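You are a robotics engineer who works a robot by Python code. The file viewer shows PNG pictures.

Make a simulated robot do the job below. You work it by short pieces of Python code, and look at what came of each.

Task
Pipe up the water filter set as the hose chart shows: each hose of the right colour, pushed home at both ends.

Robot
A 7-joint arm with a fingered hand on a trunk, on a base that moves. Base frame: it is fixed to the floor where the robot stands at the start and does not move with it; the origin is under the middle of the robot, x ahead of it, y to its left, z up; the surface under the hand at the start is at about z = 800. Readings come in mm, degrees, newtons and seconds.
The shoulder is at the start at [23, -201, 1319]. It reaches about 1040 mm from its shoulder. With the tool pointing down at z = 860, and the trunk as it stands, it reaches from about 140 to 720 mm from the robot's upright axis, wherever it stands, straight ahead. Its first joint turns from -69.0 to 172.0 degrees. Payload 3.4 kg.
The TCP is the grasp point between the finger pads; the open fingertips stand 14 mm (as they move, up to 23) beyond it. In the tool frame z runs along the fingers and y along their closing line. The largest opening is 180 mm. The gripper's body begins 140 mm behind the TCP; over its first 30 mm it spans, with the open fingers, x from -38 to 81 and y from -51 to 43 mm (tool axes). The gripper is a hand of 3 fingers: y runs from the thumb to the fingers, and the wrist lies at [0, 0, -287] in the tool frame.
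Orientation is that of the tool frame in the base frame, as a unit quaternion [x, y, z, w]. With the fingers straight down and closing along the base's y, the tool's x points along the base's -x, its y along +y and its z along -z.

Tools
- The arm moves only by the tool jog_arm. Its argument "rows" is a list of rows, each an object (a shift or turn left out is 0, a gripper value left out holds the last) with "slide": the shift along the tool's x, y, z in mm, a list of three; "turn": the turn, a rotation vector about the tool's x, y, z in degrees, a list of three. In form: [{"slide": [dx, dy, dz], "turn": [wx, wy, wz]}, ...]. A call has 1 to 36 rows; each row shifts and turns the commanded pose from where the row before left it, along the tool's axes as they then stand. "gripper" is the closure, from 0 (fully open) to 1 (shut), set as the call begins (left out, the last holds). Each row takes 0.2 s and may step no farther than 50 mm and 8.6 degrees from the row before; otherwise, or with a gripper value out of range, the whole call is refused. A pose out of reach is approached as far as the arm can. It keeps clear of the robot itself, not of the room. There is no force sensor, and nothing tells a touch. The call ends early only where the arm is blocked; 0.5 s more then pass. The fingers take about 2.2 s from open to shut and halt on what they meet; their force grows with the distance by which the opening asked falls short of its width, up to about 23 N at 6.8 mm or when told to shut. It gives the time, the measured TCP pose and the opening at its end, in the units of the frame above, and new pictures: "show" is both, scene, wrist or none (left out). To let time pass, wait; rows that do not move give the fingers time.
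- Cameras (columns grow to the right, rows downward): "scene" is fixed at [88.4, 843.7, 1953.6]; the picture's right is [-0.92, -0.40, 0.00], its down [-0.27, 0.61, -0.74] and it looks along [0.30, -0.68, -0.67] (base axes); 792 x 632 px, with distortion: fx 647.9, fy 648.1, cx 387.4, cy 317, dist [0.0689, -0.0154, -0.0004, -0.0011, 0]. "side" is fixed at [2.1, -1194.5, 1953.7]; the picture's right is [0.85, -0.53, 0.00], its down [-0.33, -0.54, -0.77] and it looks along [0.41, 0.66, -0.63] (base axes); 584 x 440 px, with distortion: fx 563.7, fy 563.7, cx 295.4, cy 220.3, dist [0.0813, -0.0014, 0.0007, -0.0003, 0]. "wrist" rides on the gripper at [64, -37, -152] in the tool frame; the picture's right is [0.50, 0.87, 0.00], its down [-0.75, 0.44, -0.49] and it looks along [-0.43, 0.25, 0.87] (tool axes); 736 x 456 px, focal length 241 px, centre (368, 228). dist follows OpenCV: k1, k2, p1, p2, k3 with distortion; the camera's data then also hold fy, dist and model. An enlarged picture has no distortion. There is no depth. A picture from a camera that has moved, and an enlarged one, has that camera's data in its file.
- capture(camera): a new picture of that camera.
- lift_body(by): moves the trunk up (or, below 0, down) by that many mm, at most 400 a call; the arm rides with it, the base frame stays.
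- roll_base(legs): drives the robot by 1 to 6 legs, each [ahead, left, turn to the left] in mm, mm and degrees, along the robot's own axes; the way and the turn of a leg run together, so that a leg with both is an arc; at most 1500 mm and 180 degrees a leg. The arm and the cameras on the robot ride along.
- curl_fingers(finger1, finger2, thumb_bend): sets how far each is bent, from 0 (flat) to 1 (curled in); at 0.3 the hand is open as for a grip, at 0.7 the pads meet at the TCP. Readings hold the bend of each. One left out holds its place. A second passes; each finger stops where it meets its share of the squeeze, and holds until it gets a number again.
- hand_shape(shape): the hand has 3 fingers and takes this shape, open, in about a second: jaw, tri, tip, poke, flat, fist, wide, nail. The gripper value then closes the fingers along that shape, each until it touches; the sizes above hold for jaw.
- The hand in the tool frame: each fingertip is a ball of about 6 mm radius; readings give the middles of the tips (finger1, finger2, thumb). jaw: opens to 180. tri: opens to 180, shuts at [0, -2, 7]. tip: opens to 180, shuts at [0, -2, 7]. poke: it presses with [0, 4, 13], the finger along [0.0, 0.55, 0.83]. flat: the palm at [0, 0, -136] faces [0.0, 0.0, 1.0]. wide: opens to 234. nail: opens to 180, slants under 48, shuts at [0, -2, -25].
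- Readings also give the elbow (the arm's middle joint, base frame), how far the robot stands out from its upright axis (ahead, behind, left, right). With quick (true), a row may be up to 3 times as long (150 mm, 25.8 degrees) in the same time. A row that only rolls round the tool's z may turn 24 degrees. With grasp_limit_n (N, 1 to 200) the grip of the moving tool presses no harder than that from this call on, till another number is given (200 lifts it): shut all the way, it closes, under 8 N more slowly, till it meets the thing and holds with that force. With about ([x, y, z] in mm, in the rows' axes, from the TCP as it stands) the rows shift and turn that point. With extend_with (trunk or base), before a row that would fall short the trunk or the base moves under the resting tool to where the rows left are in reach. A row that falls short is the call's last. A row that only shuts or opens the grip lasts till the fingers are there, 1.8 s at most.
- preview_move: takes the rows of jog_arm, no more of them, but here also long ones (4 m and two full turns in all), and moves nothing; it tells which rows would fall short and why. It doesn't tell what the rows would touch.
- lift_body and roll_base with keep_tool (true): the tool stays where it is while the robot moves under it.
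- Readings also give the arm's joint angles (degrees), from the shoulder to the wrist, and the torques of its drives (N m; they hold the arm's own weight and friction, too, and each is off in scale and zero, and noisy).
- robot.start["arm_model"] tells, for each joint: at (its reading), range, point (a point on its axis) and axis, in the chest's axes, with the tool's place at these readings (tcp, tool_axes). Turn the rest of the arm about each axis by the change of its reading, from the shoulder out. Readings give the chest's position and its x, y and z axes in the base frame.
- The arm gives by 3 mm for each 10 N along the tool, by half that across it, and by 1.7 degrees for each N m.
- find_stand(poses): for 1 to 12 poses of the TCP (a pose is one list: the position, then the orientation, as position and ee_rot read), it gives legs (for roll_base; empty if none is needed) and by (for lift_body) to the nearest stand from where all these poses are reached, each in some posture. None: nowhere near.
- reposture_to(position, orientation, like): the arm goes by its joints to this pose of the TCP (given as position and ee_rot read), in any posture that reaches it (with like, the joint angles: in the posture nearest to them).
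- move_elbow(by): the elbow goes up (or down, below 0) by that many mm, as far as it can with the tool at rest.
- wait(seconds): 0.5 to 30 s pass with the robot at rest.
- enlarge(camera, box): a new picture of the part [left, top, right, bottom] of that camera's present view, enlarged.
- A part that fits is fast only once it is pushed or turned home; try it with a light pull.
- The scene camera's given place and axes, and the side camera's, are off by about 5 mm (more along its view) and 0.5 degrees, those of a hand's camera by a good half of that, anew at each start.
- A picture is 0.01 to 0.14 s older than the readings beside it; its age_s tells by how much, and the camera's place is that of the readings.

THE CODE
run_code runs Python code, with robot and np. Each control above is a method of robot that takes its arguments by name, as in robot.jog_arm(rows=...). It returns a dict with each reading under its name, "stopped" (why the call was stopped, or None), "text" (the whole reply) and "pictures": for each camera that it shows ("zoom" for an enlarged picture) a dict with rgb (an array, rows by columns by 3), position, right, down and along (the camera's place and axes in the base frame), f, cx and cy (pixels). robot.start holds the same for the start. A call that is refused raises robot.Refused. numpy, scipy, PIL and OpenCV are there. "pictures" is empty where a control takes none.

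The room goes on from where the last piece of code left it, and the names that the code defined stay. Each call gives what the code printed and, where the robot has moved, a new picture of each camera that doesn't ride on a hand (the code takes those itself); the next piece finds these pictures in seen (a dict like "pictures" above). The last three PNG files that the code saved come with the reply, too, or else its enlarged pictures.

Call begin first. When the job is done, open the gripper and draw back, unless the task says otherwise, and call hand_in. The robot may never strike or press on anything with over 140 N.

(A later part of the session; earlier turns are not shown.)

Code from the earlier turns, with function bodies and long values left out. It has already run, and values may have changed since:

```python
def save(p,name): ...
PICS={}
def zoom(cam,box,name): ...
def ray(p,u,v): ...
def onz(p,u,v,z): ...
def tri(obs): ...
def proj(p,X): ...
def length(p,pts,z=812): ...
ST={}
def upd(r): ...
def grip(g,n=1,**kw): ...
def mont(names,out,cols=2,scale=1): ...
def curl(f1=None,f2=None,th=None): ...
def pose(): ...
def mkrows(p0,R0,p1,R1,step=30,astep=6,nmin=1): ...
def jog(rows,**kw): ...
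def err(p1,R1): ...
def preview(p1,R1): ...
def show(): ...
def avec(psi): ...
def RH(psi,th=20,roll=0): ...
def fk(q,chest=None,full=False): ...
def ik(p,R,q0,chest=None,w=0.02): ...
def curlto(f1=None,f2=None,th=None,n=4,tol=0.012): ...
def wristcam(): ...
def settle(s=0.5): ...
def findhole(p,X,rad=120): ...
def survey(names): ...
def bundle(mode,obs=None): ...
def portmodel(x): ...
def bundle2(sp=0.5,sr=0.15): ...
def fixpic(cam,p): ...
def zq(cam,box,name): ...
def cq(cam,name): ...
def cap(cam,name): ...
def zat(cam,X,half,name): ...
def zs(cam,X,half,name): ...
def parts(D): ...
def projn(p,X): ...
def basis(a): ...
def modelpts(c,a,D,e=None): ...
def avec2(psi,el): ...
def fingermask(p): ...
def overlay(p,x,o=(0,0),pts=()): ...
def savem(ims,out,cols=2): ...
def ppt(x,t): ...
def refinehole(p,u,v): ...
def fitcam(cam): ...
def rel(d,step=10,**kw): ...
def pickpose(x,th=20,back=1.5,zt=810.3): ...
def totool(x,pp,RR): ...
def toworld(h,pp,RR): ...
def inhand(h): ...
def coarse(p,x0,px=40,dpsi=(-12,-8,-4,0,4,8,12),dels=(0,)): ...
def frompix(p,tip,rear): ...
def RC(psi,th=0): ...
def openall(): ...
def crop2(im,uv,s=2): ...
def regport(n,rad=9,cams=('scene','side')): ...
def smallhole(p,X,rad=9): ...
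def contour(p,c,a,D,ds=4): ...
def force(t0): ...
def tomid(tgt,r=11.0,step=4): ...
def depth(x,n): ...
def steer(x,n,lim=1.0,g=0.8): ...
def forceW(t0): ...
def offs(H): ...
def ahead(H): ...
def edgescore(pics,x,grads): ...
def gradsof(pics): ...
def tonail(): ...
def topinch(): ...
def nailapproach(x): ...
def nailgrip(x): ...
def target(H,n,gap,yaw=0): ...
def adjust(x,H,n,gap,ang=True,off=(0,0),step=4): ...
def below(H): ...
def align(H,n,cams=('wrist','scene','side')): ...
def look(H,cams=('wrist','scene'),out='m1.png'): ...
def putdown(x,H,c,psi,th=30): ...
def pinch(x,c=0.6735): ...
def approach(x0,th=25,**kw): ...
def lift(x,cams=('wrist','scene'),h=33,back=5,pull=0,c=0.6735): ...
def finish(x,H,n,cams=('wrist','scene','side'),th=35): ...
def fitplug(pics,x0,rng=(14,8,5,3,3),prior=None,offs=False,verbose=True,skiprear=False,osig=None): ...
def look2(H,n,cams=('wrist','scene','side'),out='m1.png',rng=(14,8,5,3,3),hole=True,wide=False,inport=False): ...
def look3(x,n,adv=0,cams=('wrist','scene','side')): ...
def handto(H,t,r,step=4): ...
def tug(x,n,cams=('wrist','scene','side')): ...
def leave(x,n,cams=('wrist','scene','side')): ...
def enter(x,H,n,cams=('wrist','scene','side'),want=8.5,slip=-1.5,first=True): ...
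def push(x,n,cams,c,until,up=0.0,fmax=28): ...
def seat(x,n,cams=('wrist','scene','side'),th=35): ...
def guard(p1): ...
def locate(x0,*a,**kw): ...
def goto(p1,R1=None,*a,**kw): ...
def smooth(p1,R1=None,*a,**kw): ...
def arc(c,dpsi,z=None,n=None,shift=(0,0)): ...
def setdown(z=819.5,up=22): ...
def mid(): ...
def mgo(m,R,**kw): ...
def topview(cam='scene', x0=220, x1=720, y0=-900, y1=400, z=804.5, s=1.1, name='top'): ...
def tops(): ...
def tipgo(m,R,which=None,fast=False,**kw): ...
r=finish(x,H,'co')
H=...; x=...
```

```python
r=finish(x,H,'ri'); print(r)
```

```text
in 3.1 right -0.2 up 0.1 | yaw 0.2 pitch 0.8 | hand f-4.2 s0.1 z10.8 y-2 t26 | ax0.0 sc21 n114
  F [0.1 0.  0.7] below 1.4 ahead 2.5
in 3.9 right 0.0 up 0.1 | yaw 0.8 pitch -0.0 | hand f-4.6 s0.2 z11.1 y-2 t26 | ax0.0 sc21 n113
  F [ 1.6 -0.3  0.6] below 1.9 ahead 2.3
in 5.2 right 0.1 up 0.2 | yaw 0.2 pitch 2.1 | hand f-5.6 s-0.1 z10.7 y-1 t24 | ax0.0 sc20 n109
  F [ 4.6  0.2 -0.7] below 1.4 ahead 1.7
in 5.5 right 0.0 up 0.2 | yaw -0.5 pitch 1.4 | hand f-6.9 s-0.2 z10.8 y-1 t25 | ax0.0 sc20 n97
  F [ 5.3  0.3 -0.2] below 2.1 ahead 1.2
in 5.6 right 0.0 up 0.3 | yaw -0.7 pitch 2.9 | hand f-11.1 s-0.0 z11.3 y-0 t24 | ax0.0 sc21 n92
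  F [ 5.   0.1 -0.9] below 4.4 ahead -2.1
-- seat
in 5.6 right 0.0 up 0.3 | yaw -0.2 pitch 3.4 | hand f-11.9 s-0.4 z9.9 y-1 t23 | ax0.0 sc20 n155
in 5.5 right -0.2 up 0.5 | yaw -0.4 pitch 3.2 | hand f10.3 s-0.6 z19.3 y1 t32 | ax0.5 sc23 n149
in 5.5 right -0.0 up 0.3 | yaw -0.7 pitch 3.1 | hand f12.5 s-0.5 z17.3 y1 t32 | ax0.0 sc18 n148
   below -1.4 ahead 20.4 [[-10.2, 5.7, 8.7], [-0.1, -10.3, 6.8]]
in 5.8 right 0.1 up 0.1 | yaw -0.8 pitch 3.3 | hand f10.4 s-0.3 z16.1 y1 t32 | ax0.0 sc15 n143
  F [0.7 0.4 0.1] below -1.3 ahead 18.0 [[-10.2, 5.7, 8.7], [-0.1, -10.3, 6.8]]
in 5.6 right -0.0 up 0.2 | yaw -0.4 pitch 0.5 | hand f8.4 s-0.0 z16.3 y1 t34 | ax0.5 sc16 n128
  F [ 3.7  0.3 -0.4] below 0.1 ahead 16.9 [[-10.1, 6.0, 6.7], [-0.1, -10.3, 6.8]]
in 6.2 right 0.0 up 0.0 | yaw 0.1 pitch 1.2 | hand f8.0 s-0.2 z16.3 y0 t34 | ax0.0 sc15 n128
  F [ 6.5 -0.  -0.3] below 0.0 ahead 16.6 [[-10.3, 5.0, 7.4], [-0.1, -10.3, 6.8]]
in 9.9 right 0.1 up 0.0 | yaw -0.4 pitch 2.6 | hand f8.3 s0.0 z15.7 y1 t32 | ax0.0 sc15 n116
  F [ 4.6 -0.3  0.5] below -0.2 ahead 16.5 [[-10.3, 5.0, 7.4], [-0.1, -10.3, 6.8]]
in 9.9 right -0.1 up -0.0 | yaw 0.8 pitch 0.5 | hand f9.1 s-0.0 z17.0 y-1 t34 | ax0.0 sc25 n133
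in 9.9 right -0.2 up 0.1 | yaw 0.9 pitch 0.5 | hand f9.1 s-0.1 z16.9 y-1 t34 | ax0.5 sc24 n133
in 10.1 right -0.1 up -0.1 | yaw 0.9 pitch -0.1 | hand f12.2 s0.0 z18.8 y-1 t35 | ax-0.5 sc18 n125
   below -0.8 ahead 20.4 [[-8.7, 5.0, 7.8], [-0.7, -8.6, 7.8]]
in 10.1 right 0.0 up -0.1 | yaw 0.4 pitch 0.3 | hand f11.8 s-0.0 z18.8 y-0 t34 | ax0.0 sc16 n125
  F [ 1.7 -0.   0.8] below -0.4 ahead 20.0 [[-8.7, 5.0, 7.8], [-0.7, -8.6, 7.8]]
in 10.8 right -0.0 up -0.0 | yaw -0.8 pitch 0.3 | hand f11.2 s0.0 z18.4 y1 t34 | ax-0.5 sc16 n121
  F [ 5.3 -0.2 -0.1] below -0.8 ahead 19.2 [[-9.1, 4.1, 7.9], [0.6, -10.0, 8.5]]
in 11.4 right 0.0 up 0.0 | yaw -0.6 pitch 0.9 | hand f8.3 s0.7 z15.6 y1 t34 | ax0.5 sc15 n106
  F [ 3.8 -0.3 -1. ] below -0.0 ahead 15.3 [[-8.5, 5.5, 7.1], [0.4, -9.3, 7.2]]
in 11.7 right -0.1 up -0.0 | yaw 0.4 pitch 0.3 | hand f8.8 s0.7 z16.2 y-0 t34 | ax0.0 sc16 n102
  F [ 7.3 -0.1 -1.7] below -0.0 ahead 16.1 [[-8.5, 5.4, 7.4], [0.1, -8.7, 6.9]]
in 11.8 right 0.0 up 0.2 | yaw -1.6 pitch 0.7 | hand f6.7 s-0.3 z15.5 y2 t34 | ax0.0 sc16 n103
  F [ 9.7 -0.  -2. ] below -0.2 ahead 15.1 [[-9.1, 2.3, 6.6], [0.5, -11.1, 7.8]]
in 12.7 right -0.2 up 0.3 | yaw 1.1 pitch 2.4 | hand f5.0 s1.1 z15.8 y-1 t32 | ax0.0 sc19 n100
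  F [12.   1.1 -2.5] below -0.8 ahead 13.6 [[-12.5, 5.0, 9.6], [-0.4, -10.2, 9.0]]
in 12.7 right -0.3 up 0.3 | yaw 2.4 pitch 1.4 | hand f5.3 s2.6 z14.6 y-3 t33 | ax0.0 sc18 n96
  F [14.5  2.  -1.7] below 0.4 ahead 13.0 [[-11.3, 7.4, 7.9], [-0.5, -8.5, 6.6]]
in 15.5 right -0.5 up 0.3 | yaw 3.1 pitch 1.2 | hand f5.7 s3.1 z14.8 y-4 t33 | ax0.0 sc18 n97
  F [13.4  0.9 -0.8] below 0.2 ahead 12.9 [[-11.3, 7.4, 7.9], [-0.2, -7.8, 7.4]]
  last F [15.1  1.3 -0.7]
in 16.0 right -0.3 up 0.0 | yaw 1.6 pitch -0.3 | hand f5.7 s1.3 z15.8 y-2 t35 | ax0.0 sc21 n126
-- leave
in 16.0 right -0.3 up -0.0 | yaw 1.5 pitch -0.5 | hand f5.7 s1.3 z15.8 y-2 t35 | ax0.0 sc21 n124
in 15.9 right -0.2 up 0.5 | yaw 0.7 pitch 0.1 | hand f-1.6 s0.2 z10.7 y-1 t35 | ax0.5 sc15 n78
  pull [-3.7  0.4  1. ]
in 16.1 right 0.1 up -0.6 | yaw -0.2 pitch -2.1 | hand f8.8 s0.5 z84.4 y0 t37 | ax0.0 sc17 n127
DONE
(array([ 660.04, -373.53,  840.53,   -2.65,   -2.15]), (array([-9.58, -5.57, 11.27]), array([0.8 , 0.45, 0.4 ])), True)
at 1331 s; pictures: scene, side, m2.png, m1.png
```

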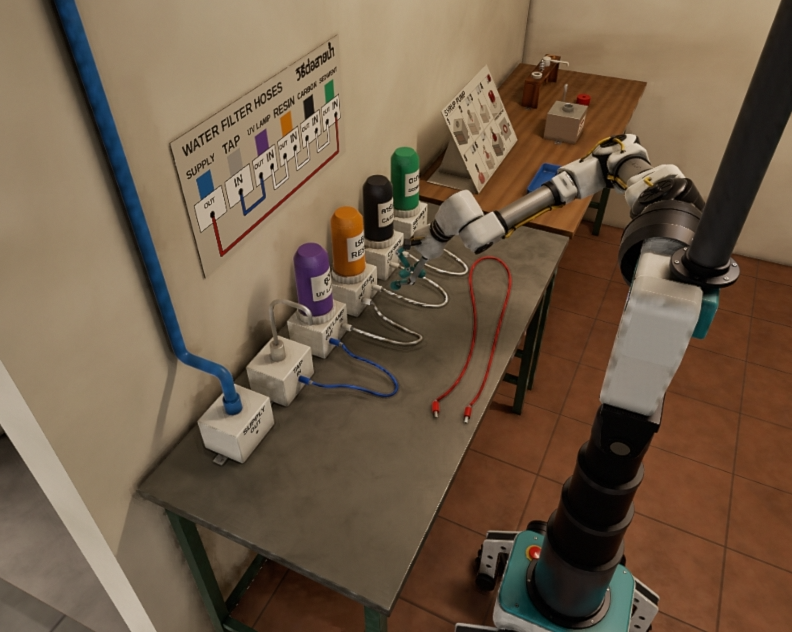

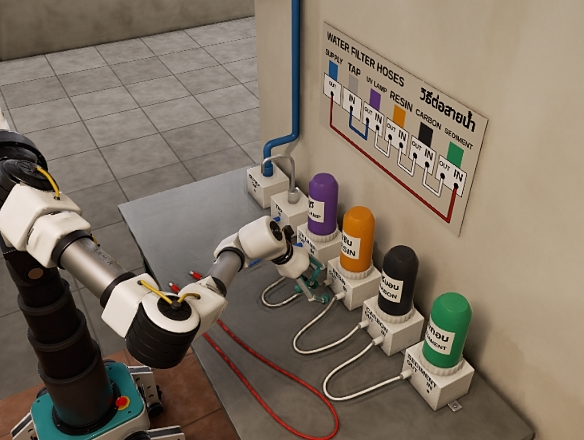

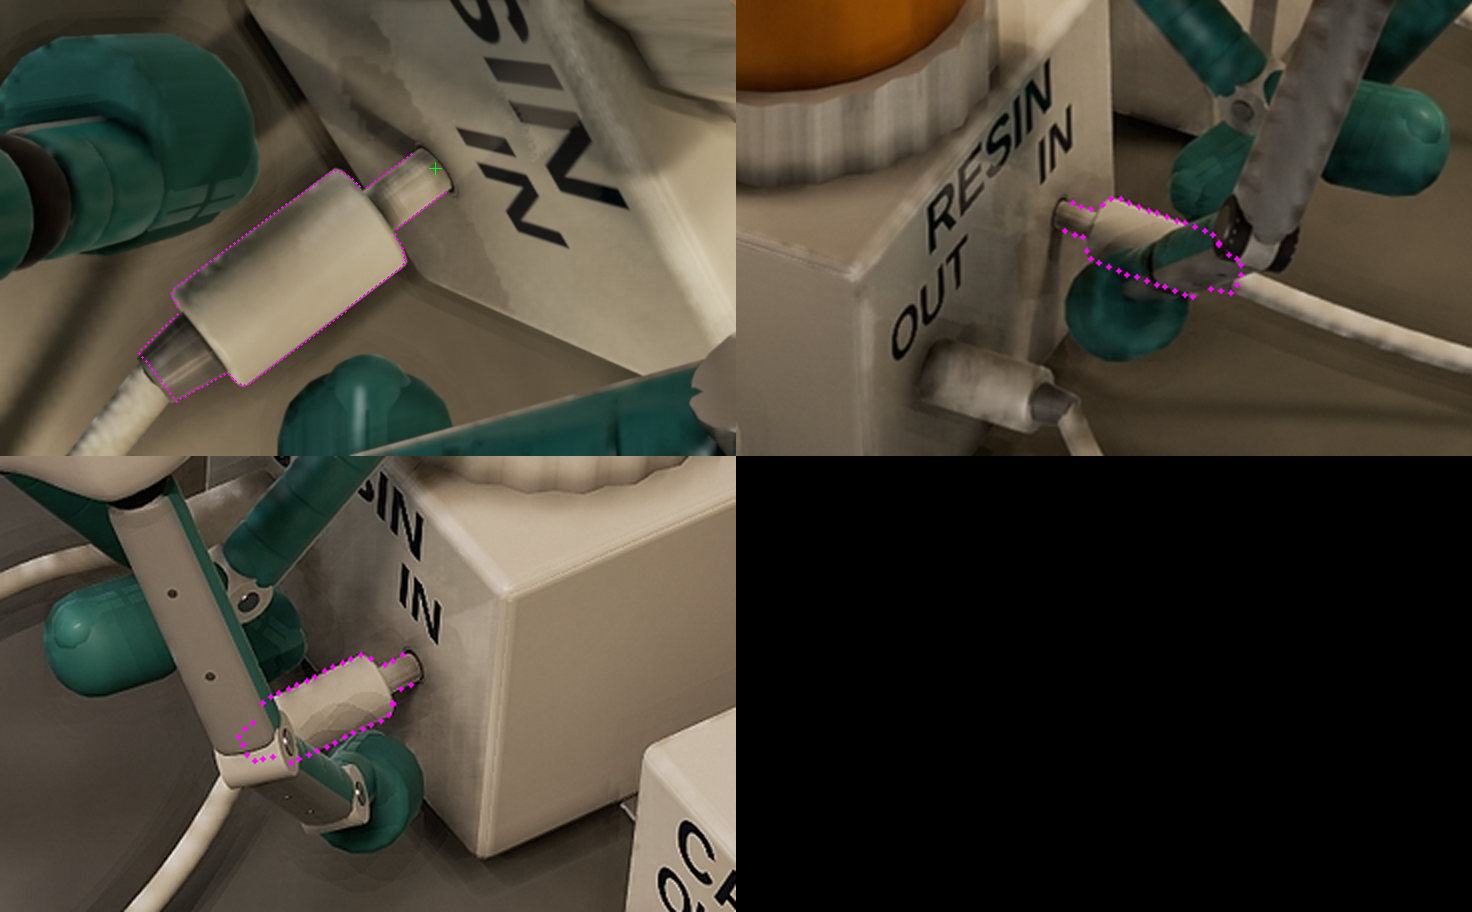

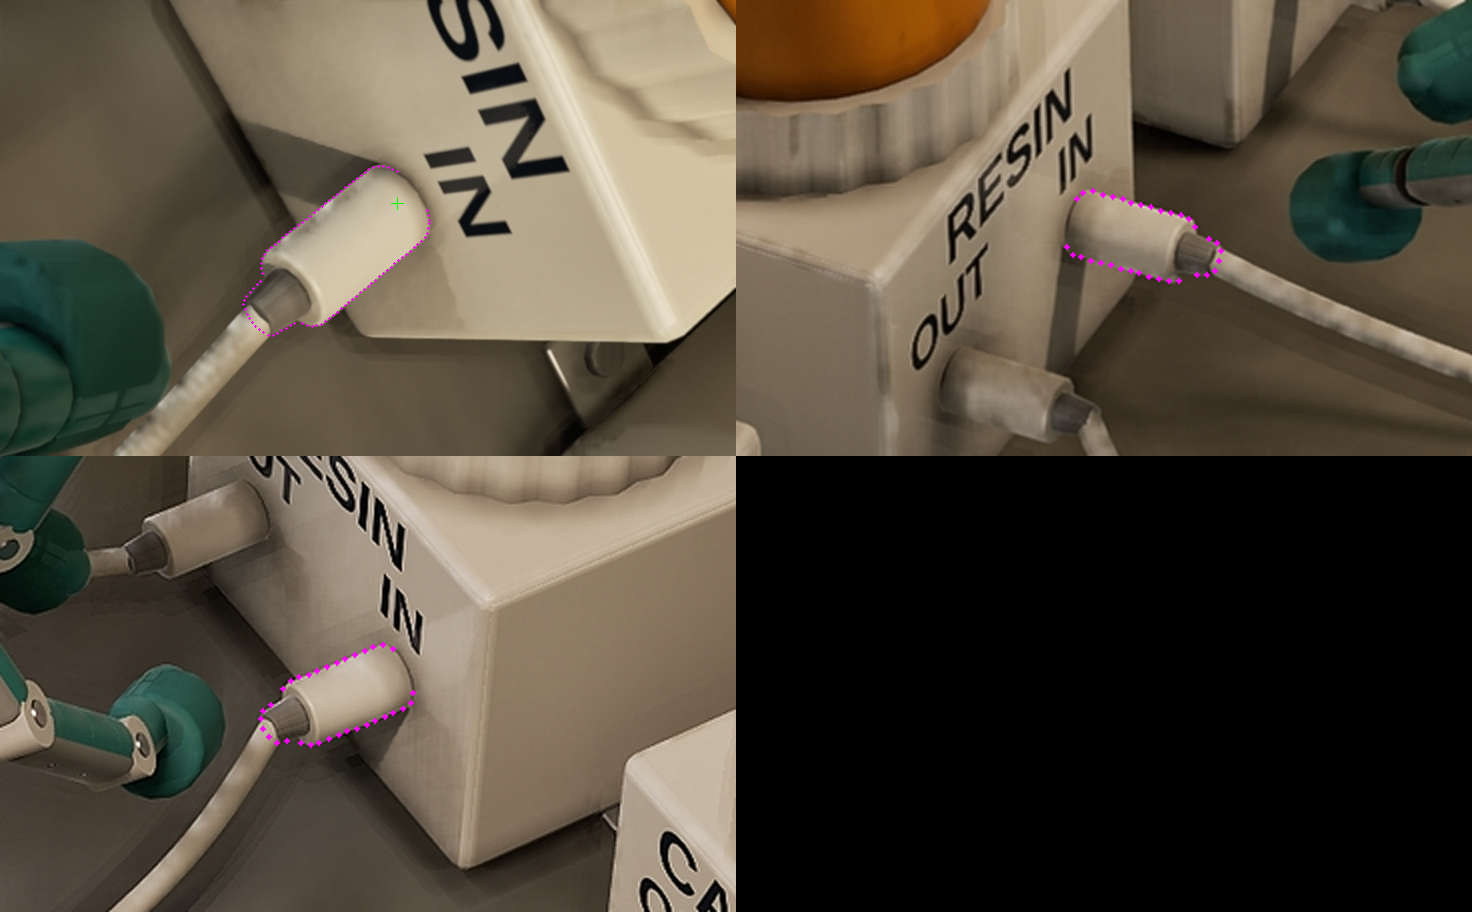

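```python
x=np.array([307,-86,808.3,98,-1.])
print(preview(np.array([400,-180,920.]),RH(60,20))['text'][:200])
goto(np.array([420,-220,920.]),RH(55,20))
print(preview(np.array([307,-88,870.]),RH(98,20))['text'][:200])
goto(np.array([309,-88,870.]),RH(98,20))
settle()
print(ST['joint angles'],ST['elbow'])
q=zs('wrist',x[:3],70,'w1')
x=locate(x)
```

```text
every row is in reach
fingertips at the last pose, as now bent (base frame): [[366.0, -237.0, 969.0], [412.0, -200.0, 908.0], [376.0, -178.0, 908.0]]
every row is in reach
fingertips at the last pose, as now bent (base frame): [[314.0, -154.0, 920.0], [328.0, -96.0, 858.0], [286.0, -101.0, 859.0]]
[91.5, 56.2, -131.2, 144.3, 56.9, -47.4, 55.9] [254.9, -506.8, 1294.0]
fit [307.25 -85.56 808.3   99.61  -0.91] n [163] rms 0.39
at 1339 s; pictures: scene, side, w1.png
```

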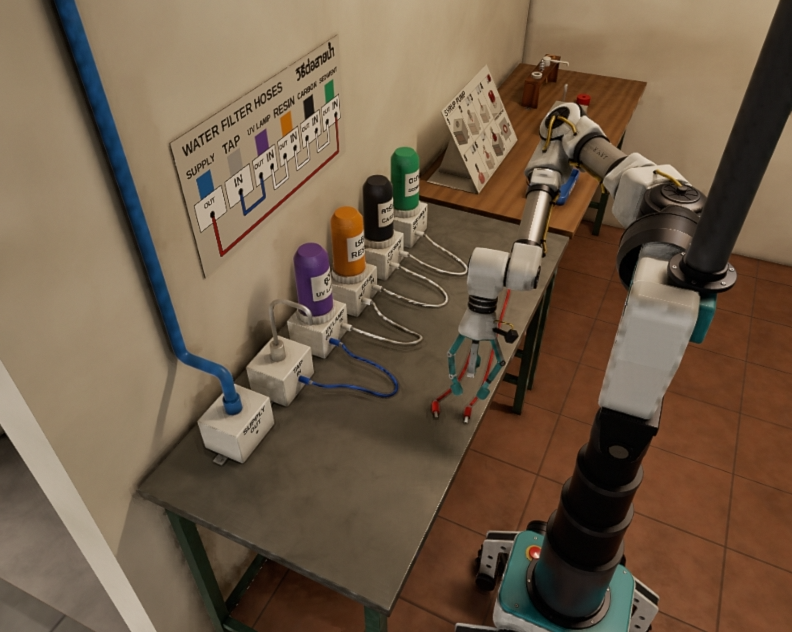

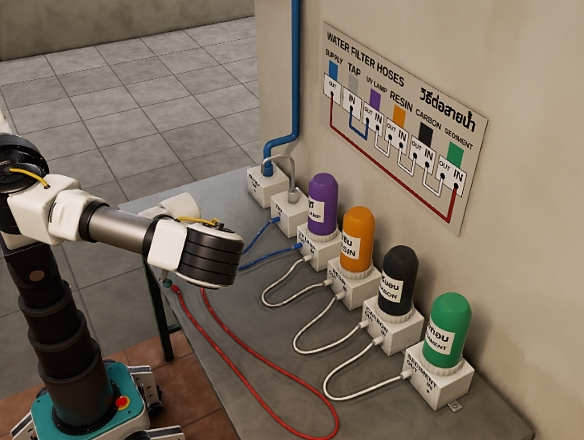

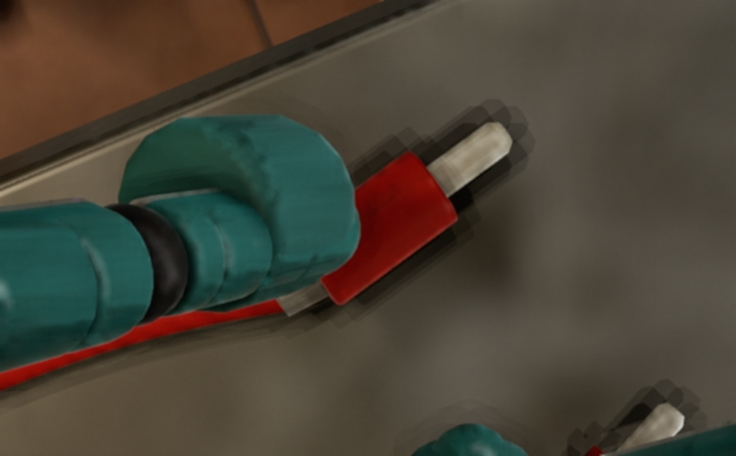

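```python
x=approach(x,th=20,back=5,hover=33)
x,H=lift(x,back=5,c=0.6745,h=20)
print(lift.ok)
if lift.ok:
    p,R=pose(); z=p[2]
    smooth(np.array([335,40,z]),RH(90,20),vmax=12)
    settle()
    x,H=look(H,cams=('wrist','scene'))[:2]
    print(below(H),ahead(H))
    tops()
```

```text
fit [306.48 -85.82 808.3   99.7   -0.76] n [174] rms 0.39
fit [307.62 -86.62 808.33  99.65  -0.61] n [197] rms 0.45
to go [ -0.68   1.82 -14.27] yaw err [0.11 0.04 0.29]
closed -3.3 [307.4, -86.0, 819.6] [[-11.5, 7.3, 7.7], [-0.3, -12.6, 7.0]] [ 0.5 -1.1 -1.4]
  down 2 [306.4, -85.9, 816.1] [ 0.5 -1.1 -8. ] [[-12.1, 6.9, 6.8], [0.2, -13.9, 6.9]]
at [306.02 -84.45 814.77] | yaw 104.0 pitch 0.3 | hand f-2.4 s-0.3 z7.5 y-2 t20 | ax0.0 sc20 n143
below -0.0 ahead 3.9 [[-11.7, 7.3, 6.7], [0.3, -11.6, 5.7]]
at [306.24 -84.55 826.47] | yaw 104.4 pitch 0.7 | hand f-2.3 s-0.1 z7.8 y-3 t19 | ax0.0 sc21 n148
below 0.3 ahead 4.0 [[-11.7, 7.3, 6.7], [0.3, -11.6, 5.7]]
True
at [334.47  42.11 827.97] | yaw 95.2 pitch 1.3 | hand f-2.4 s-0.3 z7.4 y-3 t19 | ax0.0 sc20 n150
-0.10992353896883372 3.8720847787790698
at 1358 s; pictures: scene, side, m1.png, tmp.png, top.png
```

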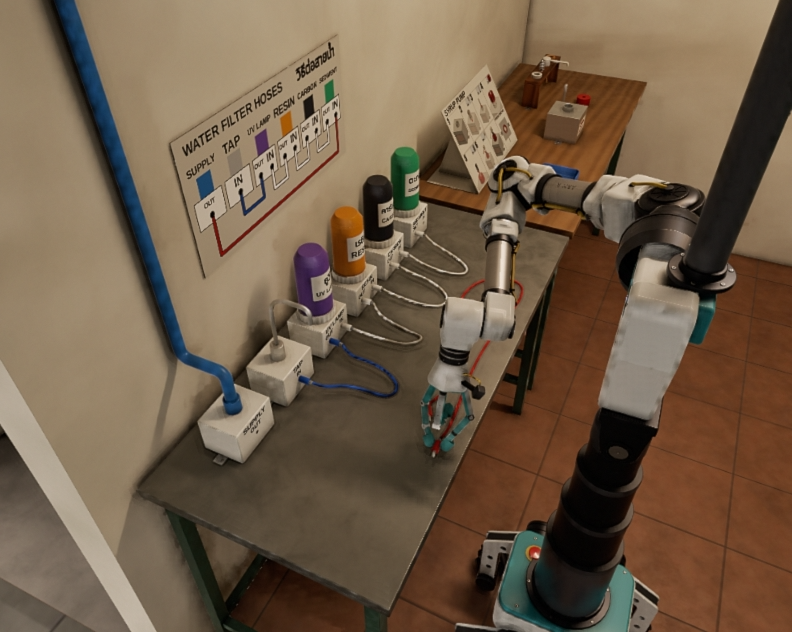

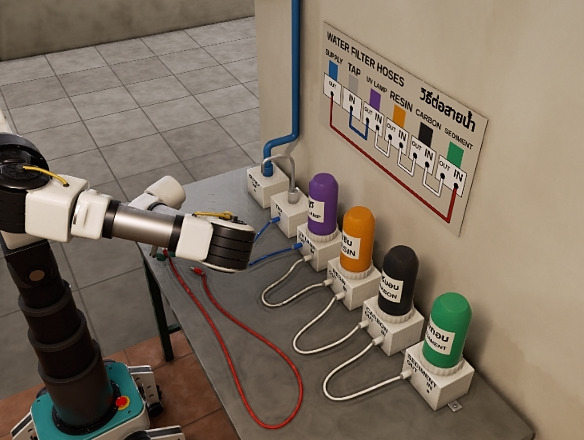

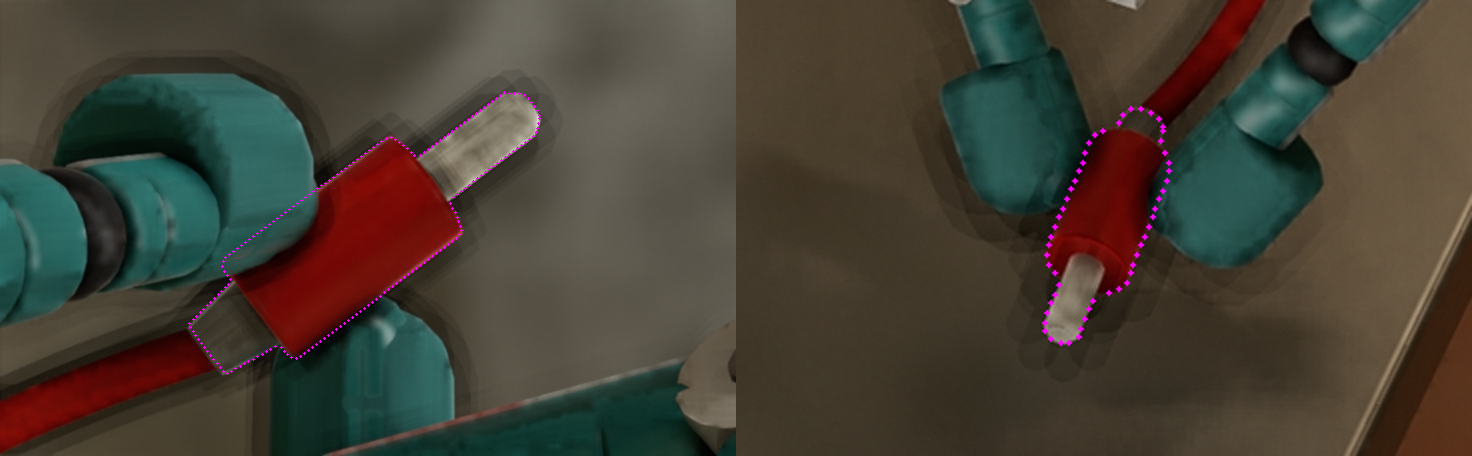

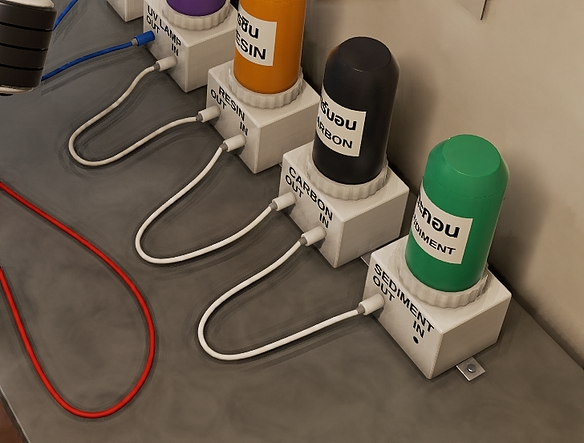

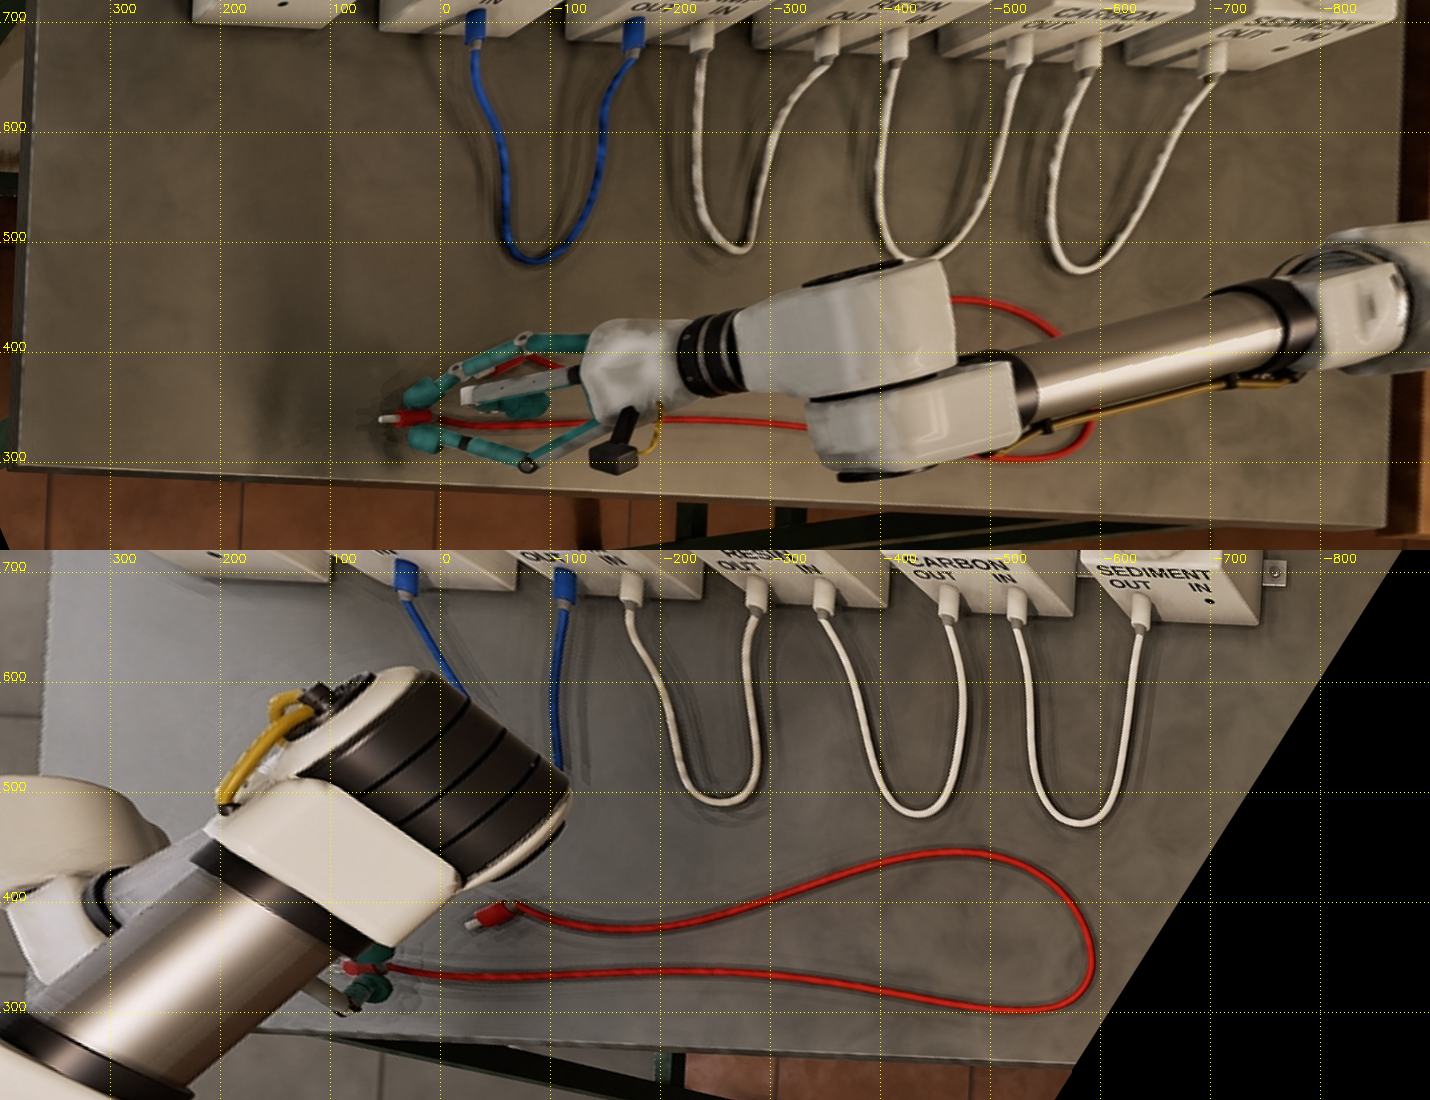

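```python
smooth(np.array([350,170,z]),RH(85,20),vmax=12)
settle()
x,H=look(H,cams=('wrist','scene'))[:2]
print(below(H),ahead(H))
tops()
```

```text
at [351.   171.39 825.83] | yaw 90.1 pitch 1.8 | hand f-2.5 s-0.1 z7.8 y-3 t18 | ax0.0 sc20 n145
0.35148873523085294 3.8878905476530594
at 1367 s; pictures: scene, side, m1.png, tmp.png, top.png
```

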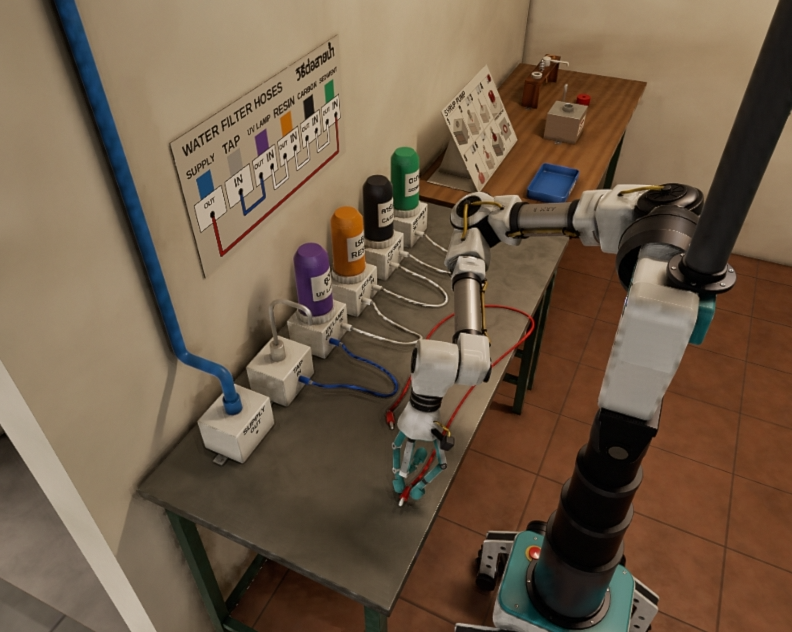

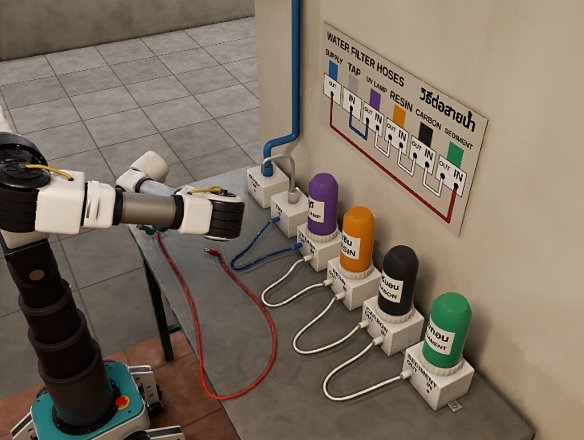

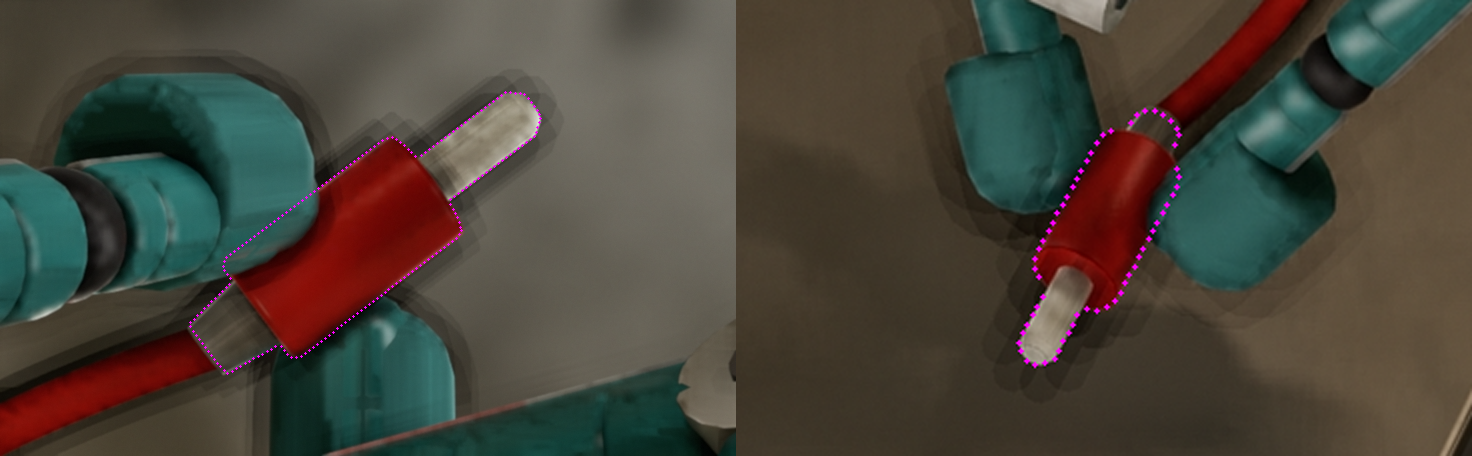

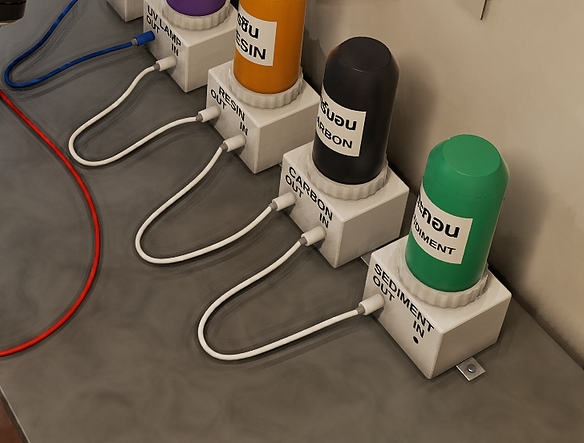

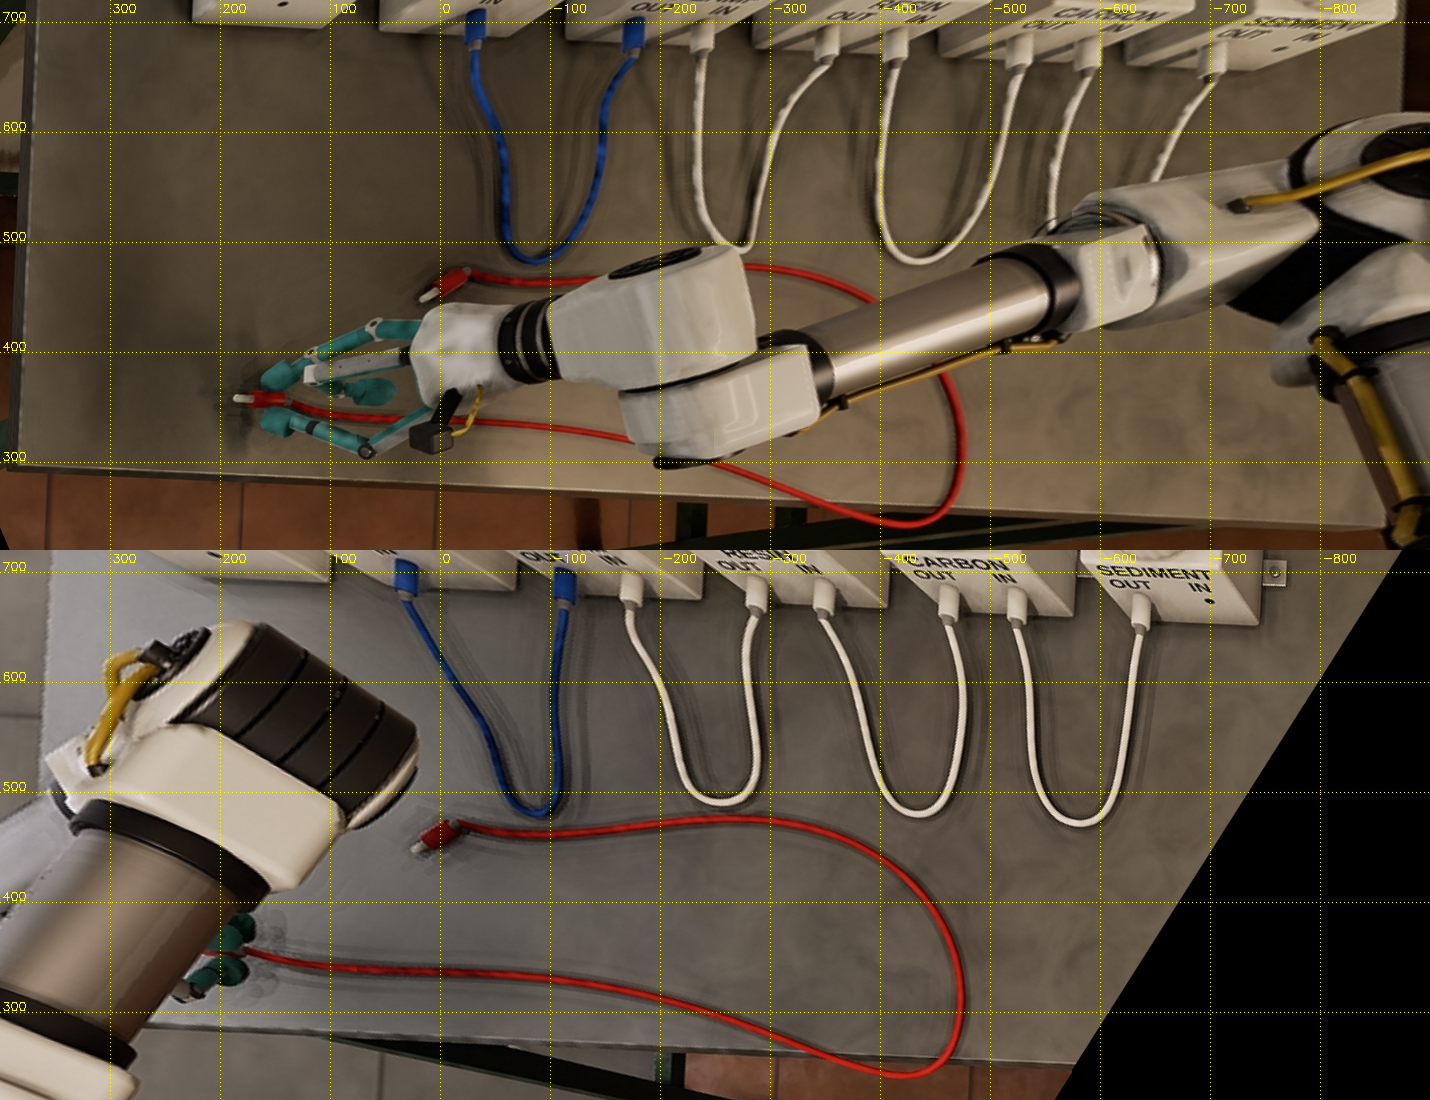

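```python
smooth(np.array([415,165,z]),RH(65,20),vmax=12)
setdown(818.5,up=50)
goto(np.array([455,-10,900.]),RH(120,25))
settle()
q=zs('scene',[430,70,808],90,'p2')
q=zs('wrist',[460,0,808],100,'w1')
```

```text
at 1378 s; pictures: scene, side, p2.png, w1.png
```

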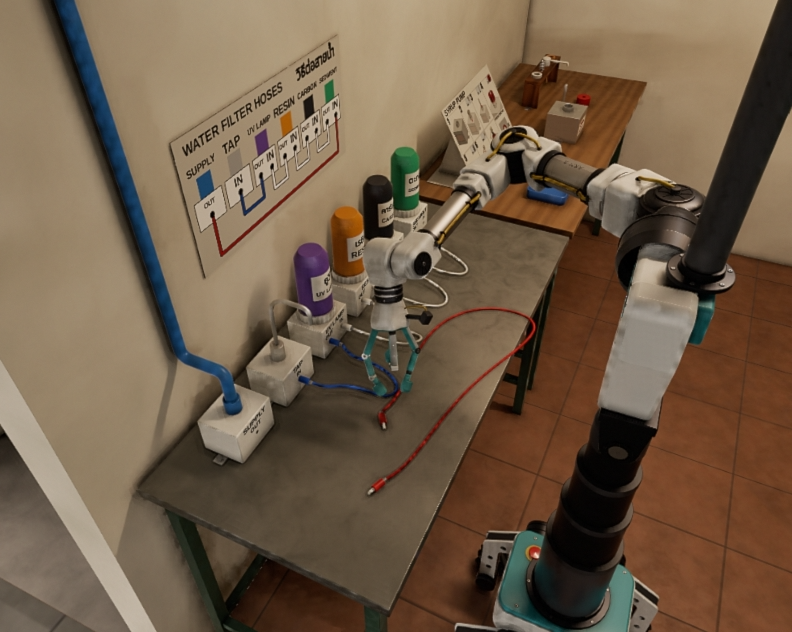

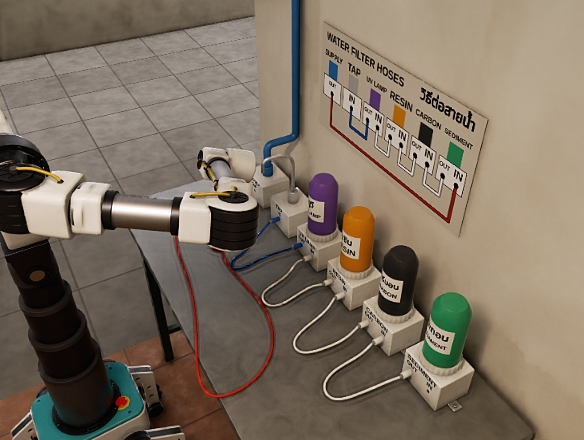

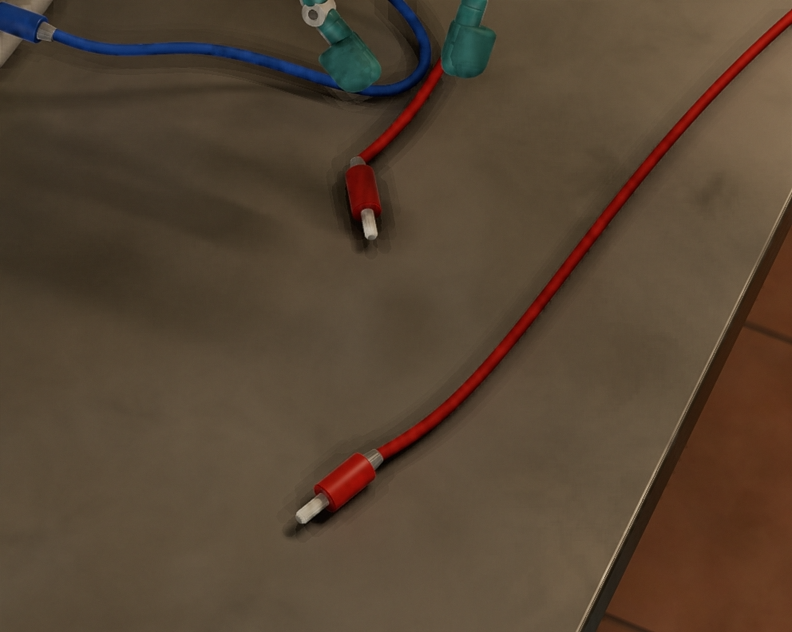

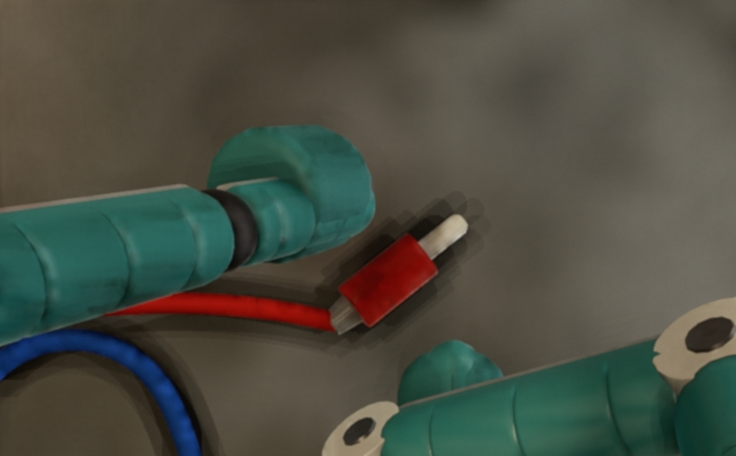

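```python
x=frompix(PICS['w1'],(463,219),(335,325)); print(x)
x=locate(x)
x=approach(x,th=28,back=5,hover=35)
x,H=lift(x,back=5,c=0.6745)
print(lift.ok,ST['joint angles'])
```

```text
[475.85   5.17 808.3  122.9   -2.  ]
fit [475.69   4.85 808.32 122.12  -0.63] n [195] rms 0.42
fit [478.06   4.92 808.33 122.43  -0.68] n [156] rms 0.52
fit [477.36   4.63 808.48 122.15  -0.8 ] n [192] rms 0.49
to go [ -0.81  -0.37 -13.47] yaw err [-0.25 -0.21 -0.3 ]
closed -2.8 [477.2, 2.8, 818.8] [[-10.7, 7.8, 8.1], [-0.5, -13.0, 6.0]] [-0.1 -0.1 -0. ]
  down 2 [478.6, 3.2, 818.1] [ 1.3 -0.7 -5.6] [[-12.2, 7.3, 7.3], [-0.5, -13.0, 6.0]]
at [476.58   6.28 808.2 ] | yaw 113.3 pitch -3.1 | hand f-4.7 s0.9 z14.0 y14 t31 | ax0.0 sc20 n125
below 1.0 ahead 5.6 [[-15.3, 4.7, 10.7], [-0.2, -13.6, 9.9]]
at [476.19   6.52 833.36] | yaw 113.6 pitch -0.7 | hand f-4.8 s1.0 z14.1 y13 t28 | ax0.0 sc18 n126
below 1.3 ahead 5.6 [[-15.3, 4.7, 10.7], [-0.2, -13.6, 9.9]]
True [77.9, 33.7, -101.8, 101.0, 101.3, -58.4, -2.6]
at 1390 s; pictures: scene, side, m2.png
```

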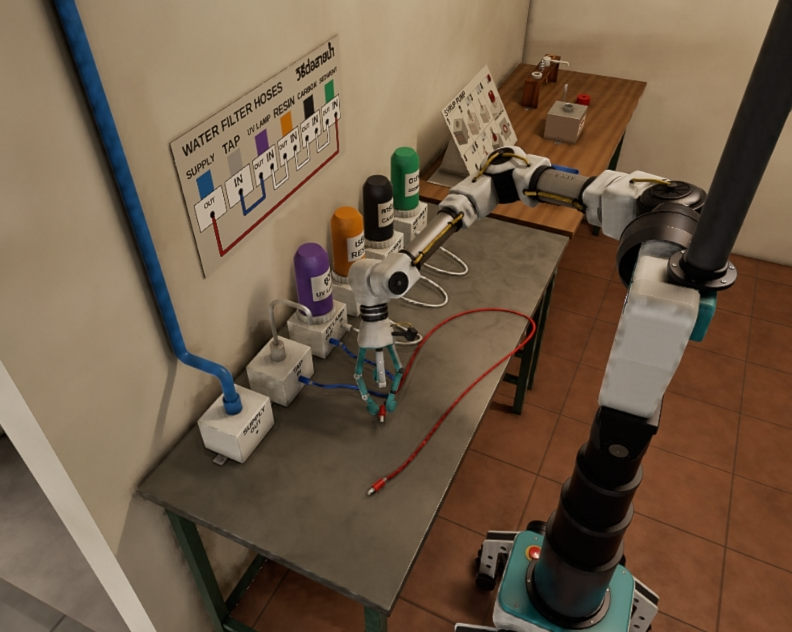

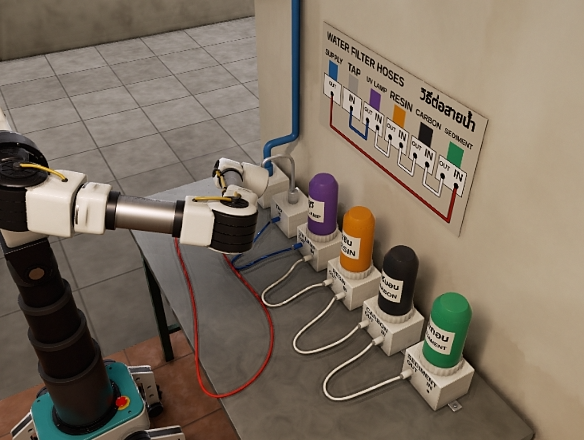

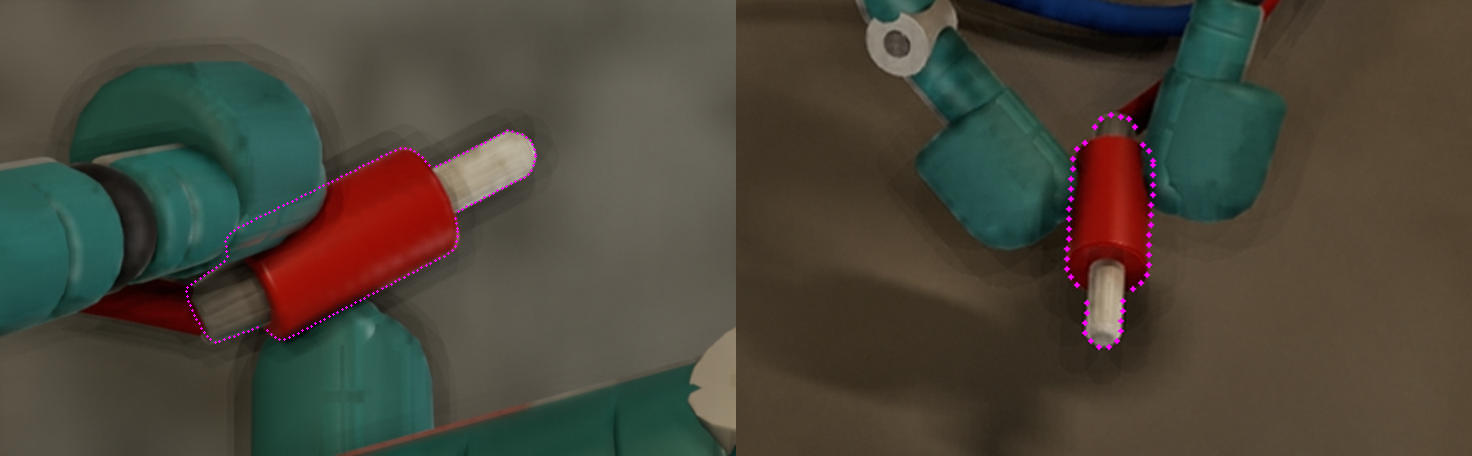

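```python
p,R=pose(); z=p[2]+3
smooth(np.array([450,-60,z]),RH(103,28),vmax=12)
smooth(np.array([445,-170,z]),RH(100,28),vmax=12)
settle()
x,H=look(H,cams=('wrist','scene'))[:2]
print(below(H),ahead(H))
tops()
```

```text
at [ 446.15 -167.29  837.23] | yaw 94.1 pitch 3.3 | hand f-4.3 s1.1 z14.7 y9 t24 | ax0.0 sc20 n135
2.511110626300499 5.82556712736065
at 1396 s; pictures: scene, side, m1.png, tmp.png, top.png
```

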